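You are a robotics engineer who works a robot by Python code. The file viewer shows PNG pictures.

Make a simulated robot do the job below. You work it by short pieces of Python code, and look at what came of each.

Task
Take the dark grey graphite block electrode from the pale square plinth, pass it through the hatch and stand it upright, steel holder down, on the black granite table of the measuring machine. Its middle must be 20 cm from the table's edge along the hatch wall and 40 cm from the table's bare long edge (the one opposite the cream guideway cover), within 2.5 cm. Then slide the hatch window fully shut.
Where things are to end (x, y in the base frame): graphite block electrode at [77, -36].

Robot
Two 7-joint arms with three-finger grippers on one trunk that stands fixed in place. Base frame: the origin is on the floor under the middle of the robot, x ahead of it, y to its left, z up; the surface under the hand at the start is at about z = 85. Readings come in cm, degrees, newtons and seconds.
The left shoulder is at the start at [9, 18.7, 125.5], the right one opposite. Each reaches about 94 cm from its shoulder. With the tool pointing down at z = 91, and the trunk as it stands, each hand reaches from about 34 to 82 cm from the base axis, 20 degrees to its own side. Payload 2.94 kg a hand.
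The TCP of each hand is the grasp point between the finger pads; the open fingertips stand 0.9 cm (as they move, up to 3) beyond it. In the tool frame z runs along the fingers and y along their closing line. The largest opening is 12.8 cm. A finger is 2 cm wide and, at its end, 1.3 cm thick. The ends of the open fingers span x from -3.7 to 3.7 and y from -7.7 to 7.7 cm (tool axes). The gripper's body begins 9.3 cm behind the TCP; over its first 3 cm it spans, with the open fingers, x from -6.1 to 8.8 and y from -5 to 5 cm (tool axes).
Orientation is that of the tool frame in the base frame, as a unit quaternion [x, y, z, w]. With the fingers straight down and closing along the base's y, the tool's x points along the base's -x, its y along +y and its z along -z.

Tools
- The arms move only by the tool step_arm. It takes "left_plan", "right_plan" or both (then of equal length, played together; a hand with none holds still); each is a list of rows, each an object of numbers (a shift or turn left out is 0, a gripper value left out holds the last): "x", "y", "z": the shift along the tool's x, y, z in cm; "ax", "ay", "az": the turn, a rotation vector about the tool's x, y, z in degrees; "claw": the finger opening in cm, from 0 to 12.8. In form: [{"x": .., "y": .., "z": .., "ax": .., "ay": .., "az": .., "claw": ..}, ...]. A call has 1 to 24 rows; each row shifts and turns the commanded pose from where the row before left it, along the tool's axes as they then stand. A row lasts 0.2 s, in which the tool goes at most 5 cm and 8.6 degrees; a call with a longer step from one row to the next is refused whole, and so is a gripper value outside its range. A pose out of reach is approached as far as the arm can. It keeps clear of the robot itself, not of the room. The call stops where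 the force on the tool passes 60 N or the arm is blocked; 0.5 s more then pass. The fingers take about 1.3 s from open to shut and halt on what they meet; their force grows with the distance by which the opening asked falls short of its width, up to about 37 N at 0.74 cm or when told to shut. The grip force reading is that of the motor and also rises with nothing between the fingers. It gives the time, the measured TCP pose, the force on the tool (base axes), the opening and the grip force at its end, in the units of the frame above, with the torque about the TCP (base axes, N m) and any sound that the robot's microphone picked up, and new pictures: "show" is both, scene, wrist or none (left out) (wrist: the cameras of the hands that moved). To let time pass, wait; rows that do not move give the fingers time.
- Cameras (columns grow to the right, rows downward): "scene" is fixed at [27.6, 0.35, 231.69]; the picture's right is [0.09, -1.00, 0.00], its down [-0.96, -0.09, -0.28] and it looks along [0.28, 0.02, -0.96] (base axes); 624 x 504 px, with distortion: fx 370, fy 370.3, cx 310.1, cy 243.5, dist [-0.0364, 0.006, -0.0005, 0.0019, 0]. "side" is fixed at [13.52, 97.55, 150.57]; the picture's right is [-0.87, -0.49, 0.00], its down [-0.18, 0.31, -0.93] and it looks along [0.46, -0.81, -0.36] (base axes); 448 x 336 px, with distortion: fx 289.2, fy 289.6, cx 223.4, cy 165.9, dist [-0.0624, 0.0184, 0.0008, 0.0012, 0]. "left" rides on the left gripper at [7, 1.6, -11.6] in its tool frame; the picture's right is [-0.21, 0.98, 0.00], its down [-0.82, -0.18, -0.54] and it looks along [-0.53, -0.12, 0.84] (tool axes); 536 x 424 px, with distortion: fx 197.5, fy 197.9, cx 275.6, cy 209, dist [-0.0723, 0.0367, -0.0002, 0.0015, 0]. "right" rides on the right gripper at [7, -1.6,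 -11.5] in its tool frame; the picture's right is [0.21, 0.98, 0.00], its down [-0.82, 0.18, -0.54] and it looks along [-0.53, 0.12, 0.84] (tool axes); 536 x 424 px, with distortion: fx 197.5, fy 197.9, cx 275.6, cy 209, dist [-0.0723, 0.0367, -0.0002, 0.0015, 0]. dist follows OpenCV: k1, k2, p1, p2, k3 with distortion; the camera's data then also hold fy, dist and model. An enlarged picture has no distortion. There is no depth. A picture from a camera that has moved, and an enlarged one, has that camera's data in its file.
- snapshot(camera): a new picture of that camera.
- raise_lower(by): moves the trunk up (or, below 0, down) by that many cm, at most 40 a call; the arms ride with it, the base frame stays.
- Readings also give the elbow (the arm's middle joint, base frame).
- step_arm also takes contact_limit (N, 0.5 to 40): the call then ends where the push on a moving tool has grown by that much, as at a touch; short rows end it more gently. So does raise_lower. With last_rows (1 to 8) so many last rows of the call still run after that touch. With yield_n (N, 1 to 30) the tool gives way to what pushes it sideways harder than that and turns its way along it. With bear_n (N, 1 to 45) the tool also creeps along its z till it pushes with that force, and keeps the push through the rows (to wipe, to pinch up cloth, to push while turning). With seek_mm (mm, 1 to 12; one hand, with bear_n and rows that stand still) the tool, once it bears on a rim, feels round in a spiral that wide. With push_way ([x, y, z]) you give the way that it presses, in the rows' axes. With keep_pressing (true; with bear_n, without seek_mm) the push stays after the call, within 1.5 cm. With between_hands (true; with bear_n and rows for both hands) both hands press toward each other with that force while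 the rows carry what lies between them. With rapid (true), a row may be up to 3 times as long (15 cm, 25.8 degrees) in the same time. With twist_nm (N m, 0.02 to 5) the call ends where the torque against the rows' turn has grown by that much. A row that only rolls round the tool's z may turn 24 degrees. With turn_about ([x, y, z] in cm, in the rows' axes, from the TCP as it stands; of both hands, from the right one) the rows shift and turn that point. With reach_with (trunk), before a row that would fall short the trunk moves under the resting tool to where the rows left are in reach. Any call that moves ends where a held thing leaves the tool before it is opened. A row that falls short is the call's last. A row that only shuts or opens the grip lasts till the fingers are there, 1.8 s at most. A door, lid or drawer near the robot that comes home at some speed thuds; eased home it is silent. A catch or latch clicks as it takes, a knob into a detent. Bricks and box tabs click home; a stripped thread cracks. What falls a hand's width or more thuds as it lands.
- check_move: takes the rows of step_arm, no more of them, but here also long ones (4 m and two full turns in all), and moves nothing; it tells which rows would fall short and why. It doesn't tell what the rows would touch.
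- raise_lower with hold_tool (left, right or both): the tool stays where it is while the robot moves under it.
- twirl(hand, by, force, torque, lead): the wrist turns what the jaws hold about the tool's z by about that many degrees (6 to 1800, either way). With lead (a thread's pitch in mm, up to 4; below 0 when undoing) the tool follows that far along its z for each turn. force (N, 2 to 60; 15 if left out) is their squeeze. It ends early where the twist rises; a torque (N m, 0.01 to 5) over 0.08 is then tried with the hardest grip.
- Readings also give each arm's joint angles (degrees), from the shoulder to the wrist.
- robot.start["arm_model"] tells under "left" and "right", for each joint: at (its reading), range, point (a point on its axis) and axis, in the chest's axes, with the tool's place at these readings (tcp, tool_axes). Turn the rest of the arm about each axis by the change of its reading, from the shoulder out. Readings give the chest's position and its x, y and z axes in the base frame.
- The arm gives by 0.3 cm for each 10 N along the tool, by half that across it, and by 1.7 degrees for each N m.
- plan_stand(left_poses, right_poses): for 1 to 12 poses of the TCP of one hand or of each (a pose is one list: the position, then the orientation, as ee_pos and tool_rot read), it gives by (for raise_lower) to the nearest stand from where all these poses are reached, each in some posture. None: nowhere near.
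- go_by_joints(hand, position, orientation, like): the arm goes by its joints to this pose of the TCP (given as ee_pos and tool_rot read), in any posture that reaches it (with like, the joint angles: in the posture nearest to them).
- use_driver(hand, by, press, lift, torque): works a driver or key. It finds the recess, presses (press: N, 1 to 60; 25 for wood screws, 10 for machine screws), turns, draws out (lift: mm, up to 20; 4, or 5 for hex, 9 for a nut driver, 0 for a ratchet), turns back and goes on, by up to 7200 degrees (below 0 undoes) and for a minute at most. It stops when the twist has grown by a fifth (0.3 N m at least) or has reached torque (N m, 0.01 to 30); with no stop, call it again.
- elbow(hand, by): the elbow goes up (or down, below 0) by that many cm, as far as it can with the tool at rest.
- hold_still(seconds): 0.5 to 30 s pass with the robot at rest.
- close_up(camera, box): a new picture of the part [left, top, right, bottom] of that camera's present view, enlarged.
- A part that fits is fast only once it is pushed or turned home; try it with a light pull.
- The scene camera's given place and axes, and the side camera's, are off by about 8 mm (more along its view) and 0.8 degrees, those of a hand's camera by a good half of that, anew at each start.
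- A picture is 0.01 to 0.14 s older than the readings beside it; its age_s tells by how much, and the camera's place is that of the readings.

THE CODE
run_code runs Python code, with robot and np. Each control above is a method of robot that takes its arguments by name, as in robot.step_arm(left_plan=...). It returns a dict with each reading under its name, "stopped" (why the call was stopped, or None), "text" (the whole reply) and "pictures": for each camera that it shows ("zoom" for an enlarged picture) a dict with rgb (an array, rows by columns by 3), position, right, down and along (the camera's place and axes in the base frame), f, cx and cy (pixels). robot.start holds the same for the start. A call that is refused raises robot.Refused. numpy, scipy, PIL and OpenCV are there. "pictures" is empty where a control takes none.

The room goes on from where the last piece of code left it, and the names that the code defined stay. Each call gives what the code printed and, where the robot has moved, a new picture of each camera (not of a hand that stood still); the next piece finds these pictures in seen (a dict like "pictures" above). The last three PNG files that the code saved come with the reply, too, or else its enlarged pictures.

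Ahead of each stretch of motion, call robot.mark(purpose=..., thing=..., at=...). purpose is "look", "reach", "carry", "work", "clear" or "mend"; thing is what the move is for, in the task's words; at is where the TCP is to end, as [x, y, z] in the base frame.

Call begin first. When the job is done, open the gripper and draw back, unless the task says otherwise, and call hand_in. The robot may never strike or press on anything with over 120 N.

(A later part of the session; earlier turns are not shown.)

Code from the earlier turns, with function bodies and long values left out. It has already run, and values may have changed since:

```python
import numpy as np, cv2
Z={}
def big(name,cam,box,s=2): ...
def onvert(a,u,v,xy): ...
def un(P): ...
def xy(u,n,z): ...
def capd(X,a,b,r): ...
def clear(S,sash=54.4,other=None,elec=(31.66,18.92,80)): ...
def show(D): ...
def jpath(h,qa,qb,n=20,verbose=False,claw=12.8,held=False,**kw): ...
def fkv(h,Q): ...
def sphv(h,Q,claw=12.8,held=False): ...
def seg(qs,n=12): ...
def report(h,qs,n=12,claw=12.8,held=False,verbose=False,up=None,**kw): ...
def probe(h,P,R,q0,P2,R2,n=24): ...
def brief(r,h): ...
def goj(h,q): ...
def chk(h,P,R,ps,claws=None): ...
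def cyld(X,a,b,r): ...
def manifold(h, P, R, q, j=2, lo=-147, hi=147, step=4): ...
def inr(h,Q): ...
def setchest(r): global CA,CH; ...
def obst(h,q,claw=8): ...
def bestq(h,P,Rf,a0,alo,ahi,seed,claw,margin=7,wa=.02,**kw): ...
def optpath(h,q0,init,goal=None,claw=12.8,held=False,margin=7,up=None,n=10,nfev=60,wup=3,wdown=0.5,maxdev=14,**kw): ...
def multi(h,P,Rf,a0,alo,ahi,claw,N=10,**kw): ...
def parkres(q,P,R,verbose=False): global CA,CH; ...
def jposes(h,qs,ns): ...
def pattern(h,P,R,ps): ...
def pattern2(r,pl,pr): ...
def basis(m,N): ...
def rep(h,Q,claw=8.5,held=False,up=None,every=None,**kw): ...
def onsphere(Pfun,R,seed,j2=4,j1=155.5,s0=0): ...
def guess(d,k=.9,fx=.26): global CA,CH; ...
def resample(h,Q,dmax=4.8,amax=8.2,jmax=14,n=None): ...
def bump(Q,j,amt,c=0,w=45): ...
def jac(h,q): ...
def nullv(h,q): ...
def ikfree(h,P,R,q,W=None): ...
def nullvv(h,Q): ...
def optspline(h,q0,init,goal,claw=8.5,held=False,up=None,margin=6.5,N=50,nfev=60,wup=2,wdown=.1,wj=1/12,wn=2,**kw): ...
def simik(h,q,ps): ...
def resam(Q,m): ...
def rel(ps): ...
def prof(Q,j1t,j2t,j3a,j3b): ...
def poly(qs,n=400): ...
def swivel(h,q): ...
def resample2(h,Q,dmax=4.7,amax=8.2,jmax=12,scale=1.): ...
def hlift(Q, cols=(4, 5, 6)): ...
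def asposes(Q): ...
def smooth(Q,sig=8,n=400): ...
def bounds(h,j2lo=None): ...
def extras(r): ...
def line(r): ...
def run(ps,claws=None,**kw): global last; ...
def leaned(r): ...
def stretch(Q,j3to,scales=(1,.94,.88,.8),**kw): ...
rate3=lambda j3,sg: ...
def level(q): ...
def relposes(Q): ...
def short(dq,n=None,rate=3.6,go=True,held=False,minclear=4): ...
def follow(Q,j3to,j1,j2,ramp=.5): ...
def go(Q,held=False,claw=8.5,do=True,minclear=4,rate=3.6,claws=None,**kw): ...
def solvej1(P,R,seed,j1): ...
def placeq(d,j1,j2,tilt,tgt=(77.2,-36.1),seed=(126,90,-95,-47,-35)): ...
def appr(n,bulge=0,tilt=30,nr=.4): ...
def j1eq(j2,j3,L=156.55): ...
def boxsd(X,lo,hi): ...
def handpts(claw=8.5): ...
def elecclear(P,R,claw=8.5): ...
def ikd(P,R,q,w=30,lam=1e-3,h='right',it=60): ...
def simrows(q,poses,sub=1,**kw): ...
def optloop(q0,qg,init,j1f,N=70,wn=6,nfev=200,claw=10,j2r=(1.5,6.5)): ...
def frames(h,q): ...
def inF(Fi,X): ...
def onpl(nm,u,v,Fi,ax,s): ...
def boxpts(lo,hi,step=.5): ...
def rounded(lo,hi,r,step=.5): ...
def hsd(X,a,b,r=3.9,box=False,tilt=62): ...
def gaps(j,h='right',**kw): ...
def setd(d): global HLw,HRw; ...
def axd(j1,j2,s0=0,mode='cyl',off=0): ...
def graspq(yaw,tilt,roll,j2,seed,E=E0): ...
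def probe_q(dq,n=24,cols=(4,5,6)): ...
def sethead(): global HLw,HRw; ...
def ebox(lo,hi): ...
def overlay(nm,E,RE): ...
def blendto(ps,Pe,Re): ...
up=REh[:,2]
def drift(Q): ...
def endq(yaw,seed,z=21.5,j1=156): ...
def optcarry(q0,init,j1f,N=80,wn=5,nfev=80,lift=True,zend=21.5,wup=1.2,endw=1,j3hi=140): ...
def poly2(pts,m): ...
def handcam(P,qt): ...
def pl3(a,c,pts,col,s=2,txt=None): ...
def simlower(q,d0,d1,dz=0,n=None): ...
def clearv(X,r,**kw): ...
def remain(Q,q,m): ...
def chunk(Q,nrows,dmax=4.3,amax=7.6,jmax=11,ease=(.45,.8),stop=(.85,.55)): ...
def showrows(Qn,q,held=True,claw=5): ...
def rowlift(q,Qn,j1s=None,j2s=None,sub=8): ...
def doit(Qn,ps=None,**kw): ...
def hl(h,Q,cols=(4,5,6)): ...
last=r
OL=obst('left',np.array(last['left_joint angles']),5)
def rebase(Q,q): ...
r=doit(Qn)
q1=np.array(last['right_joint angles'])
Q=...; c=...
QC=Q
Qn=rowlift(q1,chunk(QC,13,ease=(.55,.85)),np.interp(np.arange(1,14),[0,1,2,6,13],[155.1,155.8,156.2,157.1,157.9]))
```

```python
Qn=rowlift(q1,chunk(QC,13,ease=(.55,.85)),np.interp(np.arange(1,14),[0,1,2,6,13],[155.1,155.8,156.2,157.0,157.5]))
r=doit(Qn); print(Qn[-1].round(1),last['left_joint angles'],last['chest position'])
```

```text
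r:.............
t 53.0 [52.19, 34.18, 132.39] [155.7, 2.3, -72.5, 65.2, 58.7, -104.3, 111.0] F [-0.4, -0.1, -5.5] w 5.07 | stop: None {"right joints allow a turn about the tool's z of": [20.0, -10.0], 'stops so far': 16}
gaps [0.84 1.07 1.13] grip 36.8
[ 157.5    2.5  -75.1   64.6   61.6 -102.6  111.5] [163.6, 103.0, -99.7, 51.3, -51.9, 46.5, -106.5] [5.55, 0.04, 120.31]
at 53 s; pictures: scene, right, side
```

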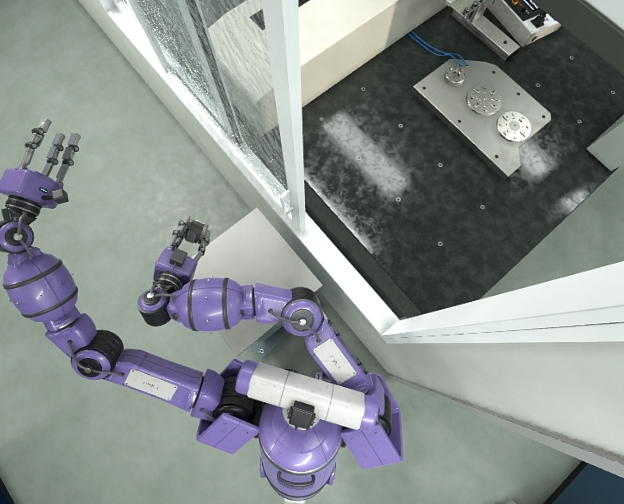

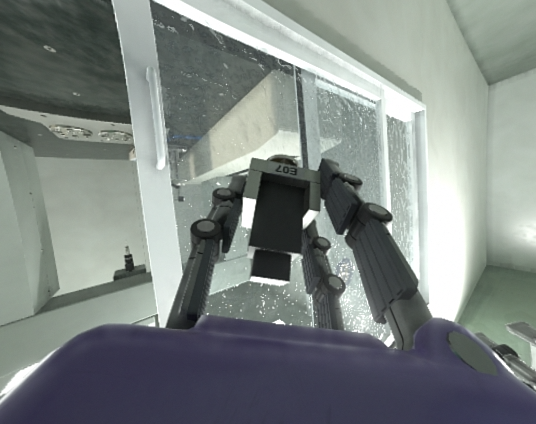

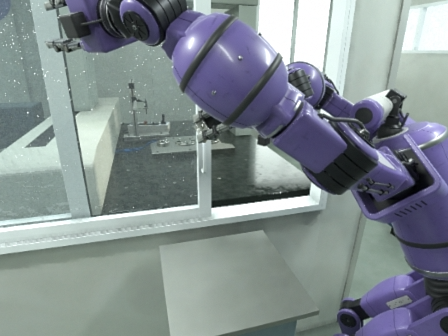

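```python
q1=np.array(last['right_joint angles'])
Q,c=optcarry(q1,remain(QC,q1,14),lambda s:np.interp(s,[0,2.5,25,60],[155.7,156.3,157.2,156.6]),N=85,zend=22,j3hi=141,nfev=80,lift=False); QC=Q
print(c); rep('right',Q,5,True,up,every=50,other=OL)
Qn=rowlift(q1,chunk(QC,14,ease=(.55,.85)),np.interp(np.arange(1,15),[0,1,2,14],[155.7,156.3,156.55,157.3])); showrows(Qn,q1)
```

```text
116.22917032067406
len 229.0 turn 448 {'jamb': (8.5, 2), 'lintel': (-2.5, 19), 'sash': (6.6, 19), 'head': (6.6, 1), 'other': (6.8, 19)}
    [ 156.    2.  -72.   65.   59. -104.  111.] [ 52.  34. 132.] [ 0.88 -0.08 -0.47] tilt 34 {'head': 6.6}
    [ 157.    2.  -53.   59.   81. -103.   83.] [ 41.  38. 135.] [ 0.48  0.21 -0.85] tilt 8 {}
    [ 157.    2.  -41.   56.   90. -100.   50.] [ 35.  40. 140.] [ 0.2   0.42 -0.89] tilt 9 {}
    [157.   3. -33.  51.  94. -94.  17.] [ 33.  41. 146.] [ 0.01  0.6  -0.8 ] tilt 9 {'other': 7.0}
    [157.   3. -24.  51.  99. -88.  -5.] [ 28.  41. 153.] [-0.19  0.74 -0.64] tilt 20 {'other': 7.0}
    [157.   2. -18.  56.  88. -59. -25.] [ 25.  45. 165.] [-0.17  0.97 -0.14] tilt 57 {}
    [157.   3. -14.  57.  56. -21. -15.] [ 29.  39. 185.] [-0.03  0.8   0.6 ] tilt 103 {}
    [156.   1.  22.  50.  12. -16.  -4.] [ 46.  16. 197.] [0.28 0.35 0.89] tilt 123 {}
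    [156.   2.  83.  53. -45. -10.   4.] [ 76. -17. 180.] [ 0.75 -0.25  0.62] tilt 106 {}
    [157.   3. 121.  68. -77.   0.  -4.] [ 86. -32. 150.] [ 0.82 -0.55  0.15] tilt 75 {}
    [157.   6. 140.  80. -87.  -0. -24.] [ 85. -36. 127.] [ 0.78 -0.57 -0.26] tilt 46 {}
    [ 157.    9.  140.   86. -103.  -23.  -25.] [ 80. -36. 117.] [ 0.66 -0.39 -0.64] tilt 20 {}
    [ 156.   19.  142.   80. -115.  -44.  -38.] [ 76. -36. 112.] [ 0.48 -0.14 -0.86] tilt 0 {}
1 [ 156.3    2.2  -70.2   64.1   60.8 -103.6  108.6] [ 51.4  34.9 133. ] low 128.2 gap [0.9  0.94 0.87] {}
2 [ 156.6    2.   -66.8   62.6   64.3 -102.8  104.8] [ 49.8  35.8 133.3] low 128.3 gap [0.92 0.88 0.66] {}
3 [ 156.6    1.9  -63.1   61.2   68.4 -102.4  100.2] [ 47.8  36.7 133.4] low 128.3 gap [0.93 0.87 0.51] {}
4 [ 156.7    1.8  -59.7   60.1   72.5 -102.4   95.4] [ 45.8  37.3 133.6] low 128.5 gap [0.94 0.85 0.38] {}
5 [ 156.8    1.8  -56.5   59.3   76.3 -102.6   90.3] [ 43.7  37.7 134. ] low 128.8 gap [0.95 0.83 0.28] {}
6 [ 156.9    1.9  -53.7   58.7   79.7 -102.8   84.9] [ 41.7  38.  134.5] low 129.3 gap [0.95 0.82 0.19] {}
7 [ 156.9    1.9  -51.    58.3   82.7 -102.8   79.2] [ 39.9  38.3 135.2] low 129.9 gap [0.96 0.8  0.12] {}
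8 [ 157.     2.   -48.6   57.8   85.2 -102.6   73.1] [ 38.3  38.5 136. ] low 130.7 gap [0.97 0.79 0.07] {}
9 [ 157.1    2.1  -46.3   57.3   87.2 -102.    66.7] [ 36.9  38.9 136.9] low 131.6 gap [0.98 0.77 0.03] {}
10 [ 157.1    2.2  -44.2   56.8   88.8 -101.2   60. ] [ 35.7  39.2 137.9] low 132.6 gap [ 0.98  0.76 -0.01] {}
11 [ 157.2    2.3  -42.3   56.1   90.1 -100.2   53. ] [ 34.8  39.6 139.1] low 133.7 gap [ 0.99  0.74 -0.04] {}
12 [157.3   2.4 -40.4  55.1  91.2 -99.   45.6] [ 34.2  39.9 140.3] low 135.0 gap [ 1.    0.73 -0.06] {}
13 [157.3   2.6 -38.8  54.1  91.9 -97.8  39.1] [ 33.9  40.2 141.5] low 136.2 gap [ 1.    0.72 -0.08] {'other': 7.1}
14 [157.4   2.7 -37.8  53.4  92.3 -97.1  34.8] [ 33.7  40.4 142.3] low 137.0 gap [ 1.01  0.71 -0.09] {'other': 6.9}
at 53 s; pictures: none, as the robot has not moved
```

```python
Qn=rowlift(q1,chunk(QC,14,ease=(.55,.85)),np.interp(np.arange(1,15),[0,1,2,14],[155.7,156.3,156.5,157.0]))
r=doit(Qn); print(Qn[-1].round(1),last['left_joint angles'],last['chest position'])
```

```text
r:..............
t 56.4 [33.87, 40.35, 141.99] [156.9, 2.8, -37.7, 53.9, 92.1, -97.0, 34.9] F [0.8, -0.4, -6.5] w 5.07 | stop: None {"right joints allow a turn about the tool's z of": [70.0, -200.0], 'stops so far': 16}
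gaps [0.96 0.81 0.03] grip 37.0
[157.    2.6 -37.6  53.4  92.1 -97.2  34.8] [163.6, 102.9, -99.6, 51.2, -51.9, 46.6, -106.5] [5.55, 0.03, 120.29]
at 56 s; pictures: scene, right, side
```

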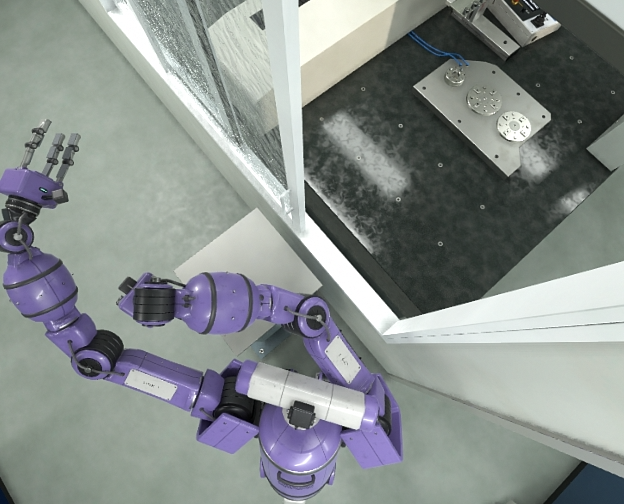

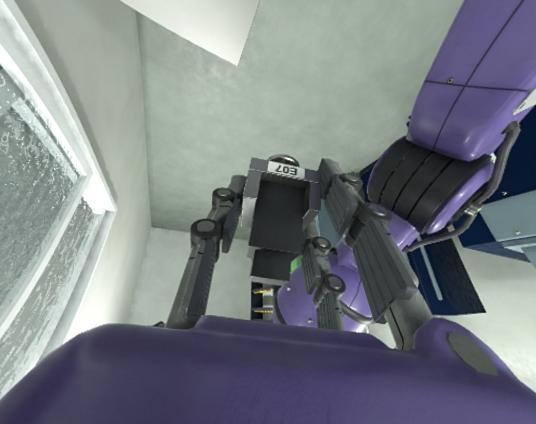

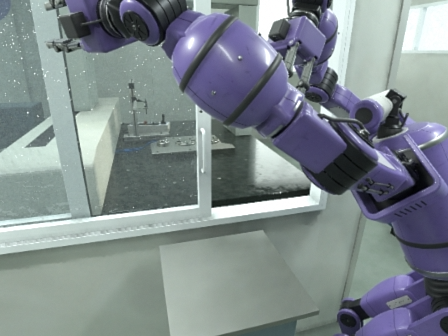

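```python
q1=np.array(last['right_joint angles'])
Q,c=optcarry(q1,remain(QC,q1,13),lambda s:156.8+0*s,N=75,zend=22,j3hi=141,nfev=80,lift=False); QC=Q
print(c); rep('right',Q,5,True,up,every=50,other=OL)
Qn=rowlift(q1,chunk(QC,22,ease=(.55,.85)),np.full(22,156.8)); showrows(Qn,q1)
```

```text
113.84666567272461
len 205.0 turn 353 {'jamb': (8.4, 2), 'lintel': (-1.8, 19), 'sash': (6.3, 19), 'other': (6.8, 19)}
    [157.   3. -38.  54.  92. -97.  35.] [ 34.  40. 142.] [ 0.11  0.5  -0.86] tilt 8 {'other': 7.0}
    [157.   3. -31.  50.  96. -93.   9.] [ 32.  41. 147.] [-0.04  0.63 -0.78] tilt 10 {'other': 6.9}
    [157.   3. -24.  50.  99. -89.  -6.] [ 29.  41. 152.] [-0.19  0.73 -0.66] tilt 19 {'other': 7.0}
    [157.   3. -18.  52.  95. -71. -24.] [ 27.  43. 162.] [-0.22  0.92 -0.33] tilt 44 {}
    [157.   2. -18.  53.  71. -29. -23.] [ 31.  44. 179.] [-0.03  0.91  0.41] tilt 90 {}
    [157.   2.  -2.  51.  43.  -9. -21.] [ 35.  30. 192.] [0.02 0.57 0.82] tilt 122 {}
    [157.   2.  28.  51.  11. -21. -14.] [ 49.  13. 197.] [0.36 0.35 0.87] tilt 120 {'lintel': 6.7}
    [157.   2.  61.  52. -35. -18.   8.] [ 67.  -9. 190.] [ 0.67 -0.09  0.73] tilt 112 {'lintel': 4.0}
    [157.   2.  99.  54. -71.  -0.  12.] [ 81. -22. 172.] [ 0.76 -0.39  0.52] tilt 99 {}
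    [157.   3. 130.  67. -82.   3. -12.] [ 89. -28. 144.] [ 0.86 -0.51  0.06] tilt 67 {}
    [157.   6. 141.  79. -90.  -4. -26.] [ 86. -33. 127.] [ 0.8  -0.51 -0.3 ] tilt 43 {}
    [ 157.    9.  140.   85. -104.  -25.  -26.] [ 80. -34. 117.] [ 0.67 -0.37 -0.64] tilt 20 {}
    [ 156.   19.  142.   80. -115.  -44.  -39.] [ 76. -36. 112.] [ 0.48 -0.14 -0.86] tilt 0 {}
1 [156.8   2.7 -36.6  52.5  92.8 -96.2  30.2] [ 34.   40.6 142.8] low 137.6 gap [0.95 0.83 0.06] {'other': 7.0}
2 [156.8   2.8 -34.9  51.1  93.7 -95.3  23.4] [ 33.8  40.7 144. ] low 138.8 gap [0.95 0.83 0.07] {'other': 7.0}
3 [156.8   3.  -32.9  50.3  94.8 -94.2  16. ] [ 33.2  40.8 145.5] low 140.3 gap [0.95 0.83 0.08] {'other': 6.9}
4 [156.8   3.3 -30.8  50.   96.  -93.3   9.2] [ 32.4  40.7 147. ] low 141.8 gap [0.95 0.83 0.1 ] {'other': 6.9}
5 [156.8   3.4 -28.4  49.9  97.5 -92.3   3. ] [ 31.1  40.7 148.6] low 143.5 gap [0.95 0.83 0.13] {'other': 6.8}
6 [156.8   3.2 -25.9  50.   98.9 -90.7  -2.5] [ 29.6  40.7 150.4] low 145.3 gap [0.95 0.83 0.17] {'other': 6.9}
7 [156.8   3.1 -23.5  50.3  99.6 -88.1  -7.8] [ 28.2  41.  152.5] low 147.4 gap [0.95 0.83 0.21] {'other': 7.1}
8 [156.8   3.  -21.5  50.6  99.4 -84.6 -12.9] [ 27.4  41.5 154.7] low 149.6 gap [0.95 0.83 0.25] {}
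9 [156.8   3.  -20.   51.   98.4 -80.3 -17.6] [ 27.1  42.1 157.1] low 151.9 gap [0.95 0.83 0.29] {}
10 [156.8   3.  -18.8  51.4  96.8 -75.1 -21.4] [ 27.1  42.8 159.7] low 154.4 gap [0.95 0.83 0.32] {}
11 [156.8   3.  -18.   51.8  94.4 -69.2 -24.2] [ 27.4  43.6 162.4] low 157.1 gap [0.95 0.83 0.35] {}
12 [156.8   2.9 -17.7  52.1  91.5 -62.8 -25.8] [ 28.   44.3 165.1] low 159.9 gap [0.95 0.83 0.36] {}
13 [156.8   2.8 -17.7  52.4  88.1 -56.1 -26.3] [ 28.7  44.9 167.9] low 162.9 gap [0.95 0.83 0.35] {}
14 [156.8   2.7 -17.8  52.7  84.4 -49.2 -26. ] [ 29.4  45.3 170.6] low 165.9 gap [0.95 0.83 0.35] {}
15 [156.8   2.5 -18.1  52.9  80.4 -42.2 -25.2] [ 29.9  45.2 173.3] low 169.1 gap [0.95 0.83 0.34] {}
16 [156.8   2.3 -18.2  53.1  76.2 -35.2 -24.1] [ 30.3  44.7 176.1] low 172.4 gap [0.95 0.83 0.33] {}
17 [156.9   2.2 -18.1  53.2  71.7 -28.4 -22.8] [ 30.4  43.7 178.9] low 175.7 gap [0.95 0.82 0.33] {}
18 [156.9   2.2 -17.7  53.1  66.9 -21.9 -21.4] [ 30.5  42.2 181.6] low 179.0 gap [0.96 0.81 0.33] {}
19 [156.9   2.3 -16.6  52.9  61.4 -15.9 -19.9] [ 30.6  40.  184.4] low 182.4 gap [0.96 0.8  0.35] {}
20 [157.    2.4 -14.   52.3  54.9 -11.3 -18.4] [ 31.2  37.1 187.3] low 185.8 gap [0.96 0.8  0.43] {}
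21 [156.9   2.4 -10.4  51.6  49.6  -9.3 -18.2] [ 32.2  34.3 189.5] low 188.3 gap [0.96 0.81 0.56] {}
22 [156.9   2.4  -7.7  51.2  46.5  -8.8 -18.4] [ 33.1  32.5 190.7] low 189.7 gap [0.95 0.82 0.68] {}
at 56 s; pictures: none, as the robot has not moved
```

```python
r=doit(Qn); print(Qn[-1].round(1),last['left_joint angles'],last['chest position'])
big('g_right','right',[190,130,390,290],1)
```

```text
r:......................
t 60.8 [30.39, 41.66, 182.64] [157.5, 2.5, -18.0, 52.5, 65.4, -19.9, -20.7] F [0.6, 1.4, -5.6] w 5.07 | stop: stopped in row 20 (right hand): the arm was blocked (arm near the robo {"right joints allow a turn about the tool's z of": [20.0, 0.0], 'stops so far': 17}
gaps [1.01 0.67 0.16] grip 37.0
[156.8   1.8  -6.6  51.2  47.9  -9.2 -21. ] [163.6, 102.9, -99.6, 51.2, -52.0, 46.6, -106.5] [5.49, 0.16, 120.16]
at 61 s; pictures: scene, right, side, g_right.png
```

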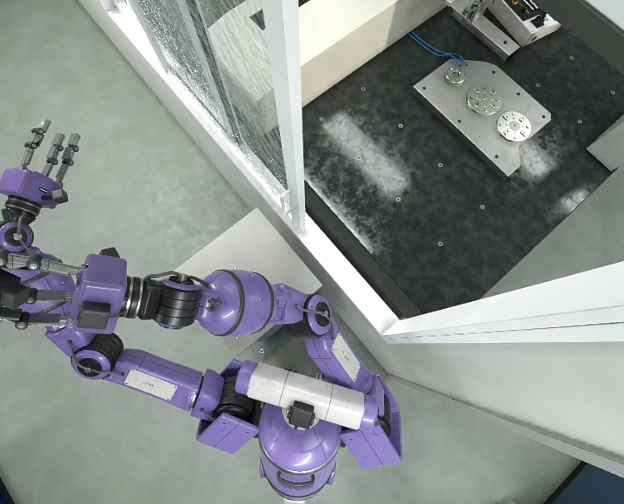

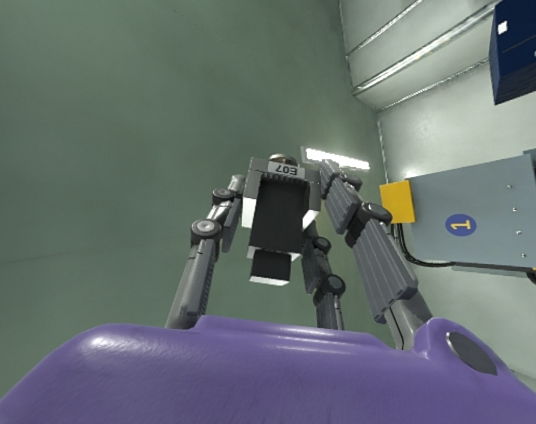

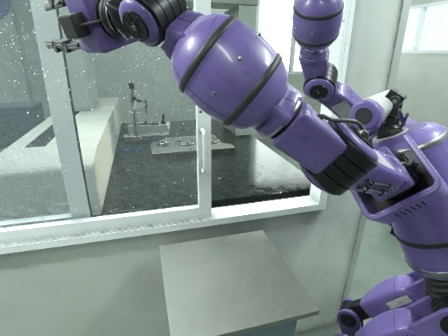

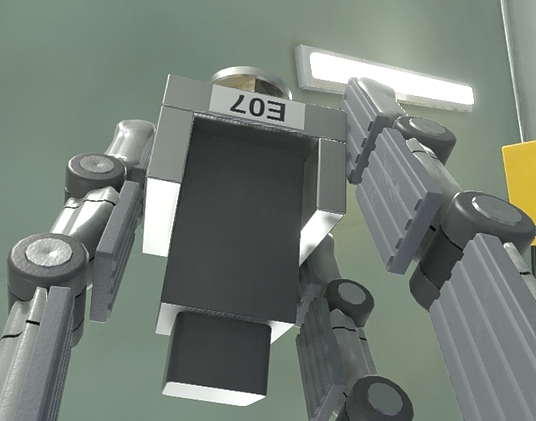

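```python
print(last['chest axes'])
q1=np.array(last['right_joint angles'])
Q,c=optcarry(q1,remain(QC,q1,11),lambda s:np.interp(s,[0,3,10],[157.5,157,156.6]),N=60,zend=22,j3hi=141,nfev=80,lift=False); QC=Q
print(c); rep('right',Q,5,True,up,every=50,other=OL)
Qn=rowlift(q1,chunk(QC,13,ease=(.55,.85)),np.interp(np.arange(1,14),[0,1,3,13],[157.5,157.0,156.6,156.5])); showrows(Qn,q1)
```

```text
[[0.8825, -0.0005, -0.4704], [0.0, 1.0, -0.0011], [0.4704, 0.001, 0.8825]]
96.78213116850824
len 160.0 turn 214 {'jamb': (7.9, 2), 'lintel': (-2.3, 19), 'sash': (6.4, 19)}
    [158.   2. -18.  52.  65. -20. -21.] [ 30.  42. 182.] [-0.03  0.83  0.55] tilt 99 {}
    [157.   3. -13.  50.  60. -11. -20.] [ 33.  37. 187.] [-0.01  0.7   0.71] tilt 110 {}
    [157.   3.   1.  50.  39. -13. -17.] [ 38.  28. 193.] [0.09 0.57 0.82] tilt 119 {}
    [156.   1.  30.  50.   4. -16. -12.] [ 51.  11. 196.] [0.37 0.27 0.89] tilt 123 {'lintel': 4.3}
    [156.   2.  69.  51. -33. -12.  -4.] [ 70. -11. 187.] [ 0.67 -0.14  0.73] tilt 111 {}
    [157.   2. 103.  57. -65.  -4.  -4.] [ 83. -25. 167.] [ 0.82 -0.41  0.4 ] tilt 90 {}
    [157.   3. 126.  68. -80.   1. -13.] [ 87. -31. 146.] [ 0.84 -0.53  0.07] tilt 68 {}
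    [157.   4. 135.  78. -90.  -8. -18.] [ 86. -33. 130.] [ 0.82 -0.5  -0.27] tilt 46 {}
    [ 157.    6.  134.   81. -103.  -27.  -15.] [ 82. -33. 122.] [ 0.71 -0.39 -0.59] tilt 25 {}
    [ 157.   10.  135.   81. -109.  -38.  -22.] [ 79. -34. 118.] [ 0.6  -0.29 -0.75] tilt 12 {}
    [ 157.   14.  137.   81. -112.  -42.  -30.] [ 78. -35. 115.] [ 0.54 -0.22 -0.81] tilt 6 {}
    [ 157.   17.  139.   81. -113.  -44.  -37.] [ 76. -35. 114.] [ 0.51 -0.16 -0.85] tilt 2 {}
    [ 156.   20.  142.   80. -113.  -45.  -45.] [ 76. -36. 112.] [ 0.49 -0.1  -0.86] tilt 0 {}
1 [157.    2.3 -17.   51.5  64.7 -16.  -21.2] [ 31.5  40.7 183.8] low 181.8 gap [0.96 0.78 0.31] {}
2 [156.8   2.8 -15.   50.6  62.3 -12.2 -20.2] [ 32.7  38.2 186.2] low 184.5 gap [0.94 0.82 0.42] {}
3 [156.7   3.3 -11.5  50.1  56.8 -10.5 -18.1] [ 34.2  34.9 188.7] low 187.3 gap [0.92 0.85 0.58] {}
4 [156.6   3.3  -6.   50.   48.3 -11.2 -16.7] [ 35.7  31.6 190.9] low 189.9 gap [0.92 0.86 0.8 ] {}
5 [156.6   2.8   0.4  50.   39.2 -12.7 -15.9] [ 37.7  28.3 192.8] low 192.0 gap [0.91 0.87 1.09] {}
6 [156.5   2.4   6.5  50.   30.9 -14.2 -15.1] [ 39.9  25.  194.3] low 193.6 gap [0.91 0.88 0.82] {}
7 [156.5   2.   12.4  50.   23.6 -15.2 -14.2] [ 42.3  21.7 195.4] low 194.9 gap [0.91 0.89 0.61] {}
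8 [156.5   1.8  18.   50.   16.9 -15.8 -13.2] [ 44.8  18.3 196.1] low 195.9 gap [0.9  0.9  0.44] {}
9 [156.4   1.6  23.4  49.9  10.8 -16.1 -12. ] [ 47.5  14.9 196.5] low 196.4 gap [0.9  0.9  0.31] {}
10 [156.4   1.5  28.8  49.8   5.2 -16.2 -10.9] [ 50.1  11.6 196.6] low 196.7 gap [0.9  0.91 0.23] {}
11 [156.4   1.5  34.1  49.7  -0.3 -16.1  -9.7] [ 52.9   8.3 196.3] low 196.5 gap [0.89 0.92 0.18] {}
12 [156.4   1.4  38.6  49.7  -4.8 -15.9  -8.7] [ 55.2   5.5 195.9] low 195.9 gap [0.89 0.92 0.17] {'lintel': 5.8}
13 [156.3   1.4  41.5  49.7  -7.7 -15.7  -8. ] [ 56.8   3.8 195.4] low 195.3 gap [0.89 0.93 0.18] {'lintel': 4.9}
at 61 s; pictures: none, as the robot has not moved
```

```python
r=doit(Qn); print(Qn[-1].round(1),last['left_joint angles'],last['chest position'])
```

```text
r:.............
t 64.6 [56.84, 3.37, 195.55] [156.2, 2.0, 40.6, 49.2, -8.4, -15.7, -6.4] F [-0.3, 0.0, -5.7] w 5.07 | stop: None {"right joints allow a turn about the tool's z of": [10.0, 0.0], 'stops so far': 17}
gaps [0.89 0.97 0.22] grip 36.9
[156.5   1.3  42.1  49.7  -7.3 -15.7  -9. ] [163.6, 102.9, -99.5, 51.2, -52.0, 46.6, -106.5] [5.48, 0.05, 120.11]
at 65 s; pictures: scene, right, side
```

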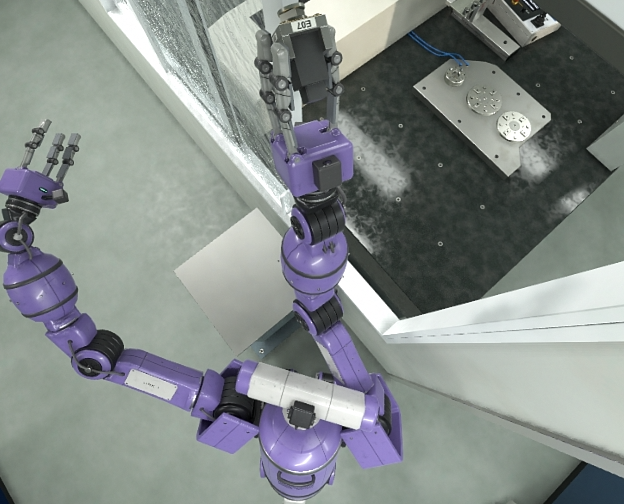

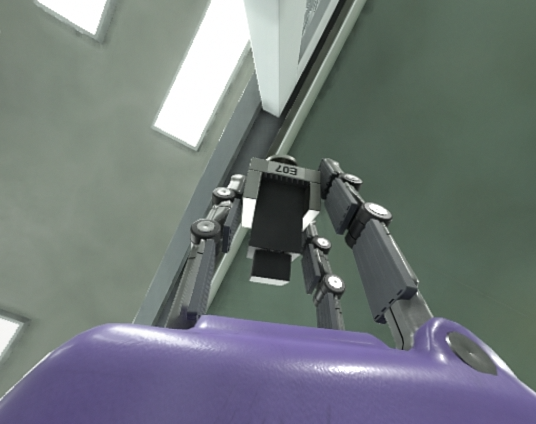

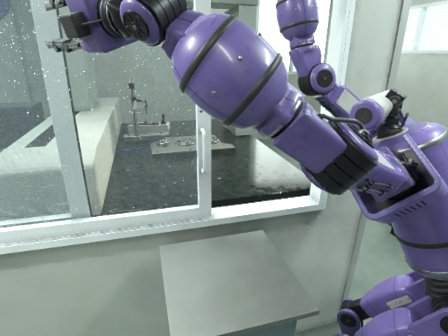

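```python
Z['t_right']=seen['right']
for uv,n_ in (((277,118),43.9),((262,109),46.5)):
    X=onvert('t_right',*uv,np.array(xy(54.45,n_,0))[:2]); print(un(X).round(1))
q1=np.array(last['right_joint angles'])
Q,c=optcarry(q1,remain(QC,q1,9),lambda s:np.interp(s,[0,3,12,70,100],[156.2,156.5,156.8,156.8,156.4]),N=50,zend=22,j3hi=141,nfev=80,lift=False); QC=Q
print(c); rep('right',Q,5,True,up,every=50,other=OL)
Qn=rowlift(q1,chunk(QC,14,ease=(.55,.85)),np.interp(np.arange(1,15),[0,1,3,14],[156.2,156.5,156.7,156.9])); showrows(Qn,q1)
```

```text
[ 54.2  44.4 213.3]
[ 54.1  46.9 212.5]
54.36691451736793
len 109.0 turn 162 {'jamb': (7.4, 2), 'lintel': (-2.4, 19), 'sash': (6.8, 19)}
    [156.   2.  41.  49.  -8. -16.  -6.] [ 57.   3. 195.] [0.47 0.14 0.87] tilt 121 {'lintel': -2.3}
    [157.   2.  81.  52. -46.  -9.  -1.] [ 75. -16. 182.] [ 0.72 -0.25  0.65] tilt 106 {}
    [157.   3. 108.  59. -69.  -2.  -6.] [ 84. -27. 164.] [ 0.82 -0.46  0.36] tilt 86 {}
    [157.   3. 125.  69. -80.  -1. -14.] [ 87. -32. 146.] [ 0.85 -0.53  0.05] tilt 66 {}
    [157.   3. 131.  77. -90. -12. -14.] [ 86. -33. 133.] [ 0.83 -0.49 -0.26] tilt 47 {}
    [ 156.    4.  130.   81. -102.  -28.  -10.] [ 82. -34. 125.] [ 0.73 -0.42 -0.54] tilt 29 {}
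    [ 156.    7.  130.   81. -109.  -39.  -13.] [ 79. -35. 121.] [ 0.62 -0.35 -0.71] tilt 16 {}
    [ 156.   10.  132.   80. -112.  -44.  -20.] [ 78. -35. 119.] [ 0.55 -0.29 -0.78] tilt 8 {}
    [ 156.   12.  133.   81. -113.  -46.  -26.] [ 77. -35. 117.] [ 0.51 -0.24 -0.82] tilt 4 {}
    [ 156.   14.  135.   81. -113.  -47.  -31.] [ 76. -36. 116.] [ 0.49 -0.2  -0.85] tilt 2 {}
    [ 156.   17.  137.   80. -113.  -47.  -38.] [ 76. -36. 114.] [ 0.49 -0.16 -0.86] tilt 1 {}
    [ 156.   19.  139.   80. -112.  -47.  -44.] [ 76. -36. 113.] [ 0.49 -0.12 -0.86] tilt 0 {}
    [ 156.   21.  141.   80. -112.  -47.  -49.] [ 76. -36. 112.] [ 0.5  -0.07 -0.86] tilt 0 {'jamb': 7.4}
1 [156.5   1.9  43.8  49.2 -11.5 -15.3  -5.5] [ 58.1   1.7 195.1] low 194.9 gap [0.92 0.9  0.16] {'lintel': 4.4}
2 [156.6   1.7  48.8  49.3 -16.2 -14.6  -4.4] [ 60.4  -0.9 194.1] low 193.7 gap [0.93 0.88 0.18] {'lintel': 5.3, 'sash': 7.1}
3 [156.7   1.6  54.5  49.5 -21.7 -13.7  -3.2] [ 63.1  -3.9 192.7] low 192.0 gap [0.94 0.87 0.27] {'lintel': 6.9}
4 [156.7   1.5  60.2  49.8 -27.2 -12.8  -2.3] [ 65.8  -6.8 190.8] low 189.9 gap [0.94 0.87 0.4 ] {}
5 [156.7   1.5  65.8  50.1 -32.5 -11.8  -1.6] [ 68.5  -9.6 188.7] low 187.6 gap [0.94 0.87 0.58] {}
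6 [156.7   1.5  71.4  50.6 -37.8 -10.6  -1.1] [ 71.  -12.2 186.4] low 185.0 gap [0.94 0.87 0.8 ] {}
7 [156.7   1.6  76.8  51.3 -43.1  -9.5  -0.8] [ 73.4 -14.8 183.8] low 182.2 gap [0.94 0.87 1.05] {}
8 [156.7   1.8  82.2  52.1 -48.2  -8.3  -0.7] [ 75.6 -17.2 180.9] low 179.1 gap [0.93 0.87 1.33] {}
9 [156.7   2.   87.6  53.1 -53.1  -7.   -0.9] [ 77.7 -19.5 177.9] low 175.8 gap [0.93 0.87 1.64] {}
10 [156.7   2.2  92.8  54.2 -57.8  -5.8  -1.4] [ 79.6 -21.6 174.6] low 172.4 gap [0.93 0.87 1.63] {}
11 [156.7   2.3  97.8  55.6 -62.2  -4.6  -2.1] [ 81.3 -23.6 171.2] low 168.7 gap [0.93 0.87 1.34] {}
12 [156.7   2.5 102.7  57.2 -66.3  -3.4  -3. ] [ 82.7 -25.4 167.6] low 164.9 gap [0.94 0.86 1.09] {}
13 [156.7   2.6 106.8  58.8 -69.5  -2.5  -4. ] [ 83.8 -26.7 164.4] low 161.5 gap [0.94 0.86 0.89] {}
14 [156.7   2.7 109.3  59.9 -71.3  -2.   -4.8] [ 84.5 -27.5 162.3] low 159.3 gap [0.94 0.85 0.77] {}
at 65 s; pictures: none, as the robot has not moved
```

```python
r=doit(Qn); print(Qn[-1].round(1),last['left_joint angles'],last['chest position'])
```

```text
r:.............x  meet the robot's body short by 0.6 cm and 1.0 degrees
[156.9   2.7 109.7  59.9 -69.8  -1.8  -6.7] [163.6, 102.9, -99.5, 51.2, -52.0, 46.6, -106.5] [5.48, 0.05, 120.11]
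at 65 s; pictures: scene, side
```

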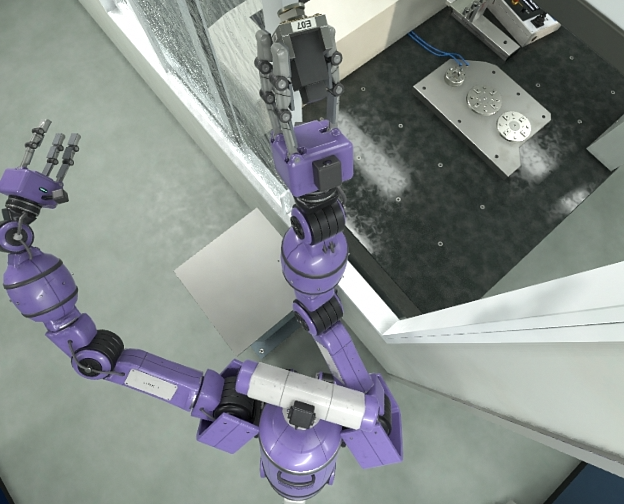

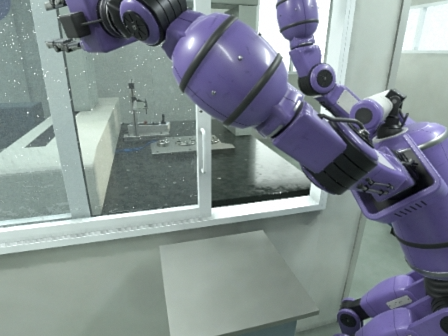

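```python
for n in (14,20):
  for e in (152,153,154,155,155.5,156,156.5,157,158):
    Qt=rowlift(q1,chunk(QC,n,ease=(.55,.85)),np.interp(np.arange(1,n+1),[0,1,3,9,n],[156.2,156.5,156.6,156.4,e]))
    print(n,e,Qt[-1].round(0)[2:],pattern2(last,None,relposes(Qt)))
```

```text
14 152 [110.  60. -69.  -2.  -7.] r:...........xxx  meet the robot's body short by 2.6 cm and 3.0 degrees
14 153 [110.  60. -69.  -2.  -7.] r:............xx  meet the robot's body short by 4.3 cm and 4.0 degrees
14 154 [110.  60. -70.  -2.  -7.] r:............x.  meet the robot's body short by 2.0 cm and 2.0 degrees
14 155 [110.  60. -70.  -2.  -7.] r:..............
14 155.5 [110.  60. -70.  -2.  -7.] r:..............
14 156 [110.  60. -70.  -2.  -7.] r:..............
14 156.5 [110.  60. -70.  -2.  -7.] r:..............
14 157 [110.  60. -70.  -2.  -7.] r:..............
14 158 [110.  60. -70.  -2.  -7.] r:.............x  meet the robot's body short by 0.9 cm and 1.0 degrees
20 152 [130.  74. -85.  -6. -16.] r:.............x..x.x.  meet the robot's body short by 3.3 cm and 3.0 degrees
20 153 [130.  74. -85.  -6. -16.] r:...............x..x.  meet the robot's body short by 4.3 cm and 5.0 degrees
20 154 [130.  74. -85.  -6. -16.] r:....................
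20 155 [130.  74. -86.  -6. -15.] r:....................
20 155.5 [130.  74. -86.  -6. -15.] r:....................
20 156 [130.  74. -86.  -6. -15.] r:....................
20 156.5 [130.  74. -86.  -6. -15.] r:................x...  meet the robot's body short by 2.1 cm and 3.0 degrees
20 157 [130.  74. -86.  -6. -15.] r:..............xx....  meet the robot's body short by 1.0 cm and 1.0 degrees
20 158 [130.  74. -86.  -6. -15.] r:.............x......  meet the robot's body short by 1.0 cm and 1.0 degrees
at 65 s; pictures: scene, side
```

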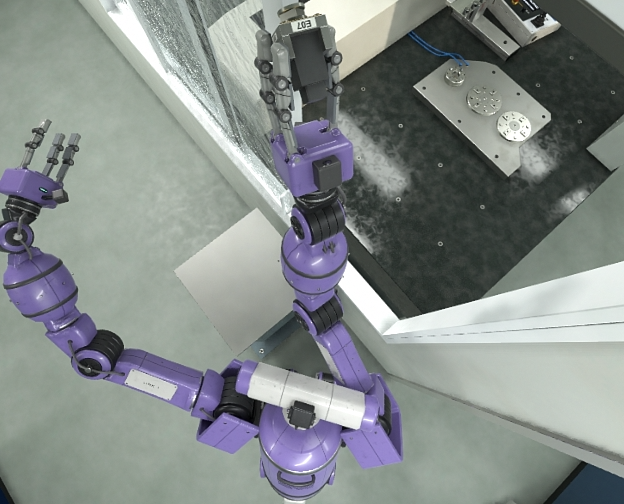

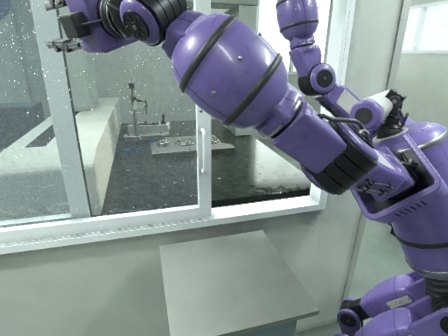

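```python
Qn=rowlift(q1,chunk(QC,14,ease=(.55,.85)),np.interp(np.arange(1,15),[0,1,3,9,14],[156.2,156.4,156.5,156.4,155.9]))
r=doit(Qn); print(Qn[-1].round(1),last['left_joint angles'],last['chest position'])
```

```text
r:..............
t 66.2 [62.3, -3.17, 193.3] [157.8, 0.8, 57.0, 49.2, -17.7, -13.2, -9.5] F [-1.1, 0.8, -4.1] w 5.07 | stop: stopped in row 5 (right hand): the arm was blocked (arm near the robot {"right joints allow a turn about the tool's z of": [0.0, -10.0], 'stops so far': 18}
gaps [1.05 0.6  0.01] grip 36.9
[155.9   2.7 109.7  59.9 -69.7  -1.8  -6.8] [163.4, 103.1, -99.5, 51.4, -52.0, 46.5, -106.5] [5.28, 0.05, 120.23]
at 66 s; pictures: scene, right, side
```

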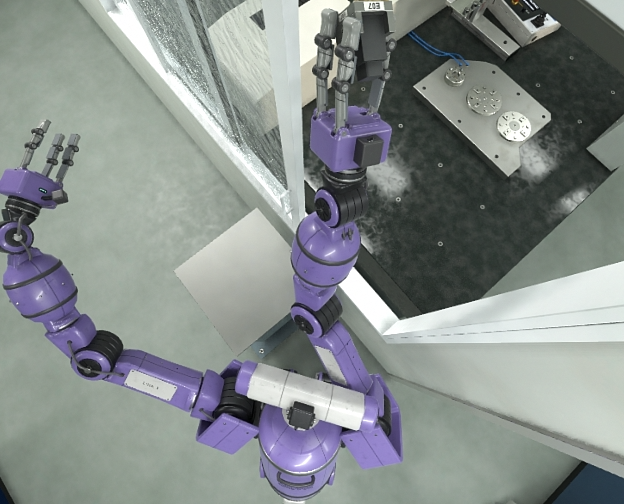

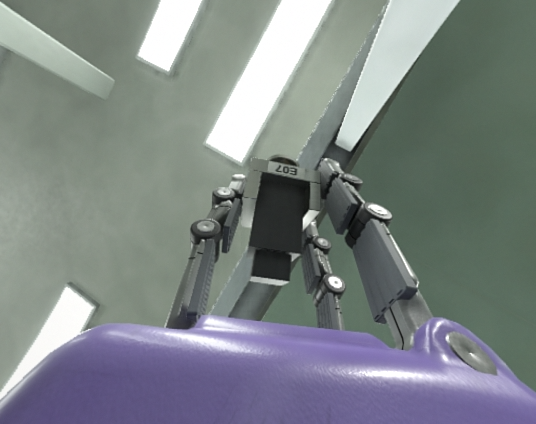

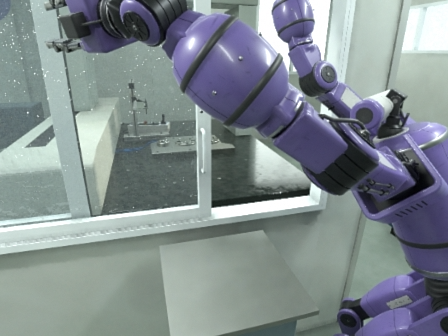

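```python
print([k for k in last if 'lean' in k or 'sound' in k])
q1=np.array(last['right_joint angles'])
Q,c=optcarry(q1,remain(QC,q1,9),lambda s:np.interp(s,[0,4,12,40,100],[157.8,156.9,156.2,155.8,155.8]),N=50,zend=22,j3hi=141,nfev=80,lift=False); QC=Q
print(c); rep('right',Q,5,True,up,every=50,other=OL)
Qn=rowlift(q1,chunk(QC,10,ease=(.55,.85)),np.interp(np.arange(1,11),[0,1,2,4,10],[157.8,157.0,156.5,156.1,155.7])); showrows(Qn,q1)
r=doit(Qn); print(Qn[-1].round(1),last['left_joint angles'],last['chest position'])
```

```text
[]
41.935752298747026
len 101.0 turn 147 {'jamb': (7.3, 2), 'lintel': (-0.7, 19), 'sash': (7.3, 19)}
    [158.   1.  57.  49. -18. -13. -10.] [ 62.  -3. 193.] [0.56 0.01 0.83] tilt 118 {'lintel': -0.7, 'sash': 7.3}
    [156.   2.  86.  52. -47.  -7. -12.] [ 78. -18. 178.] [ 0.75 -0.29  0.59] tilt 100 {}
    [156.   2. 113.  60. -68.  -3. -18.] [ 87. -25. 159.] [ 0.86 -0.43  0.27] tilt 79 {}
    [156.   3. 129.  70. -79.  -4. -20.] [ 88. -30. 141.] [ 0.87 -0.49 -0.04] tilt 60 {}
    [156.   4. 134.  77. -90. -14. -18.] [ 86. -31. 129.] [ 0.84 -0.44 -0.33] tilt 43 {}
    [ 156.    5.  133.   80. -101.  -30.  -15.] [ 83. -32. 123.] [ 0.72 -0.36 -0.59] tilt 25 {}
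    [ 156.    7.  132.   80. -108.  -39.  -18.] [ 79. -33. 119.] [ 0.61 -0.31 -0.73] tilt 14 {}
    [ 156.   10.  134.   80. -110.  -44.  -24.] [ 78. -34. 117.] [ 0.55 -0.26 -0.79] tilt 7 {}
    [ 156.   12.  135.   80. -112.  -46.  -29.] [ 77. -35. 116.] [ 0.51 -0.22 -0.83] tilt 4 {}
    [ 156.   14.  136.   80. -112.  -47.  -34.] [ 76. -35. 115.] [ 0.49 -0.18 -0.85] tilt 2 {}
    [ 156.   17.  138.   80. -112.  -47.  -40.] [ 76. -36. 114.] [ 0.49 -0.15 -0.86] tilt 1 {}
    [ 156.   19.  139.   80. -112.  -47.  -45.] [ 76. -36. 113.] [ 0.49 -0.1  -0.86] tilt 0 {}
    [ 155.   21.  141.   79. -111.  -47.  -50.] [ 76. -36. 112.] [ 0.5  -0.06 -0.86] tilt 0 {'jamb': 7.3}
1 [157.    1.   59.2  49.3 -20.2 -12.6  -9.6] [ 64.4  -4.7 191.8] low 191.0 gap [0.96 0.77 0.27] {}
2 [156.5   1.3  62.8  49.6 -24.2 -11.8  -9.8] [ 66.8  -7.1 190.1] low 189.2 gap [0.91 0.88 0.51] {}
3 [156.3   1.5  67.3  49.9 -29.  -10.8 -10. ] [ 69.1  -9.8 188.2] low 187.1 gap [0.89 0.93 0.71] {}
4 [156.1   1.7  72.   50.4 -33.9  -9.8 -10.3] [ 71.5 -12.3 186. ] low 184.6 gap [0.87 0.98 0.95] {}
5 [156.    1.8  77.   51.  -38.8  -8.9 -10.8] [ 73.7 -14.6 183.5] low 181.9 gap [0.86 0.99 1.2 ] {}
6 [155.9   1.8  82.   51.7 -43.7  -8.  -11.4] [ 75.9 -16.7 180.7] low 178.8 gap [0.85 1.01 1.48] {}
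7 [155.8   1.8  87.2  52.6 -48.5  -7.1 -12.1] [ 78.1 -18.6 177.5] low 175.5 gap [0.84 1.03 1.8 ] {}
8 [155.7   1.8  92.4  53.6 -53.2  -6.2 -12.9] [ 80.3 -20.3 174.1] low 171.8 gap [0.83 1.05 1.9 ] {}
9 [155.7   1.8  96.8  54.6 -57.   -5.6 -13.6] [ 82.  -21.6 171. ] low 168.5 gap [0.83 1.07 1.67] {}
10 [155.6   1.8  99.6  55.3 -59.3  -5.1 -14.1] [ 83.  -22.3 168.8] low 166.2 gap [0.82 1.08 1.54] {}
r:..........
t 67.6 [69.36, -10.13, 187.94] [156.0, 1.9, 67.1, 49.7, -29.7, -10.6, -9.2] F [-0.9, 1.0, -5.9] w 5.07 | stop: stopped in row 5 (right hand): the arm was blocked (arm near the robot {"right joints allow a turn about the tool's z of": [20.0, 0.0], 'stops so far': 19}
gaps [0.86 0.99 0.78] grip 36.4
[155.7   1.8  99.9  55.3 -58.8  -5.  -14.9] [163.4, 103.1, -99.5, 51.5, -52.0, 46.5, -106.5] [5.32, 0.04, 120.23]
at 68 s; pictures: scene, right, side
```

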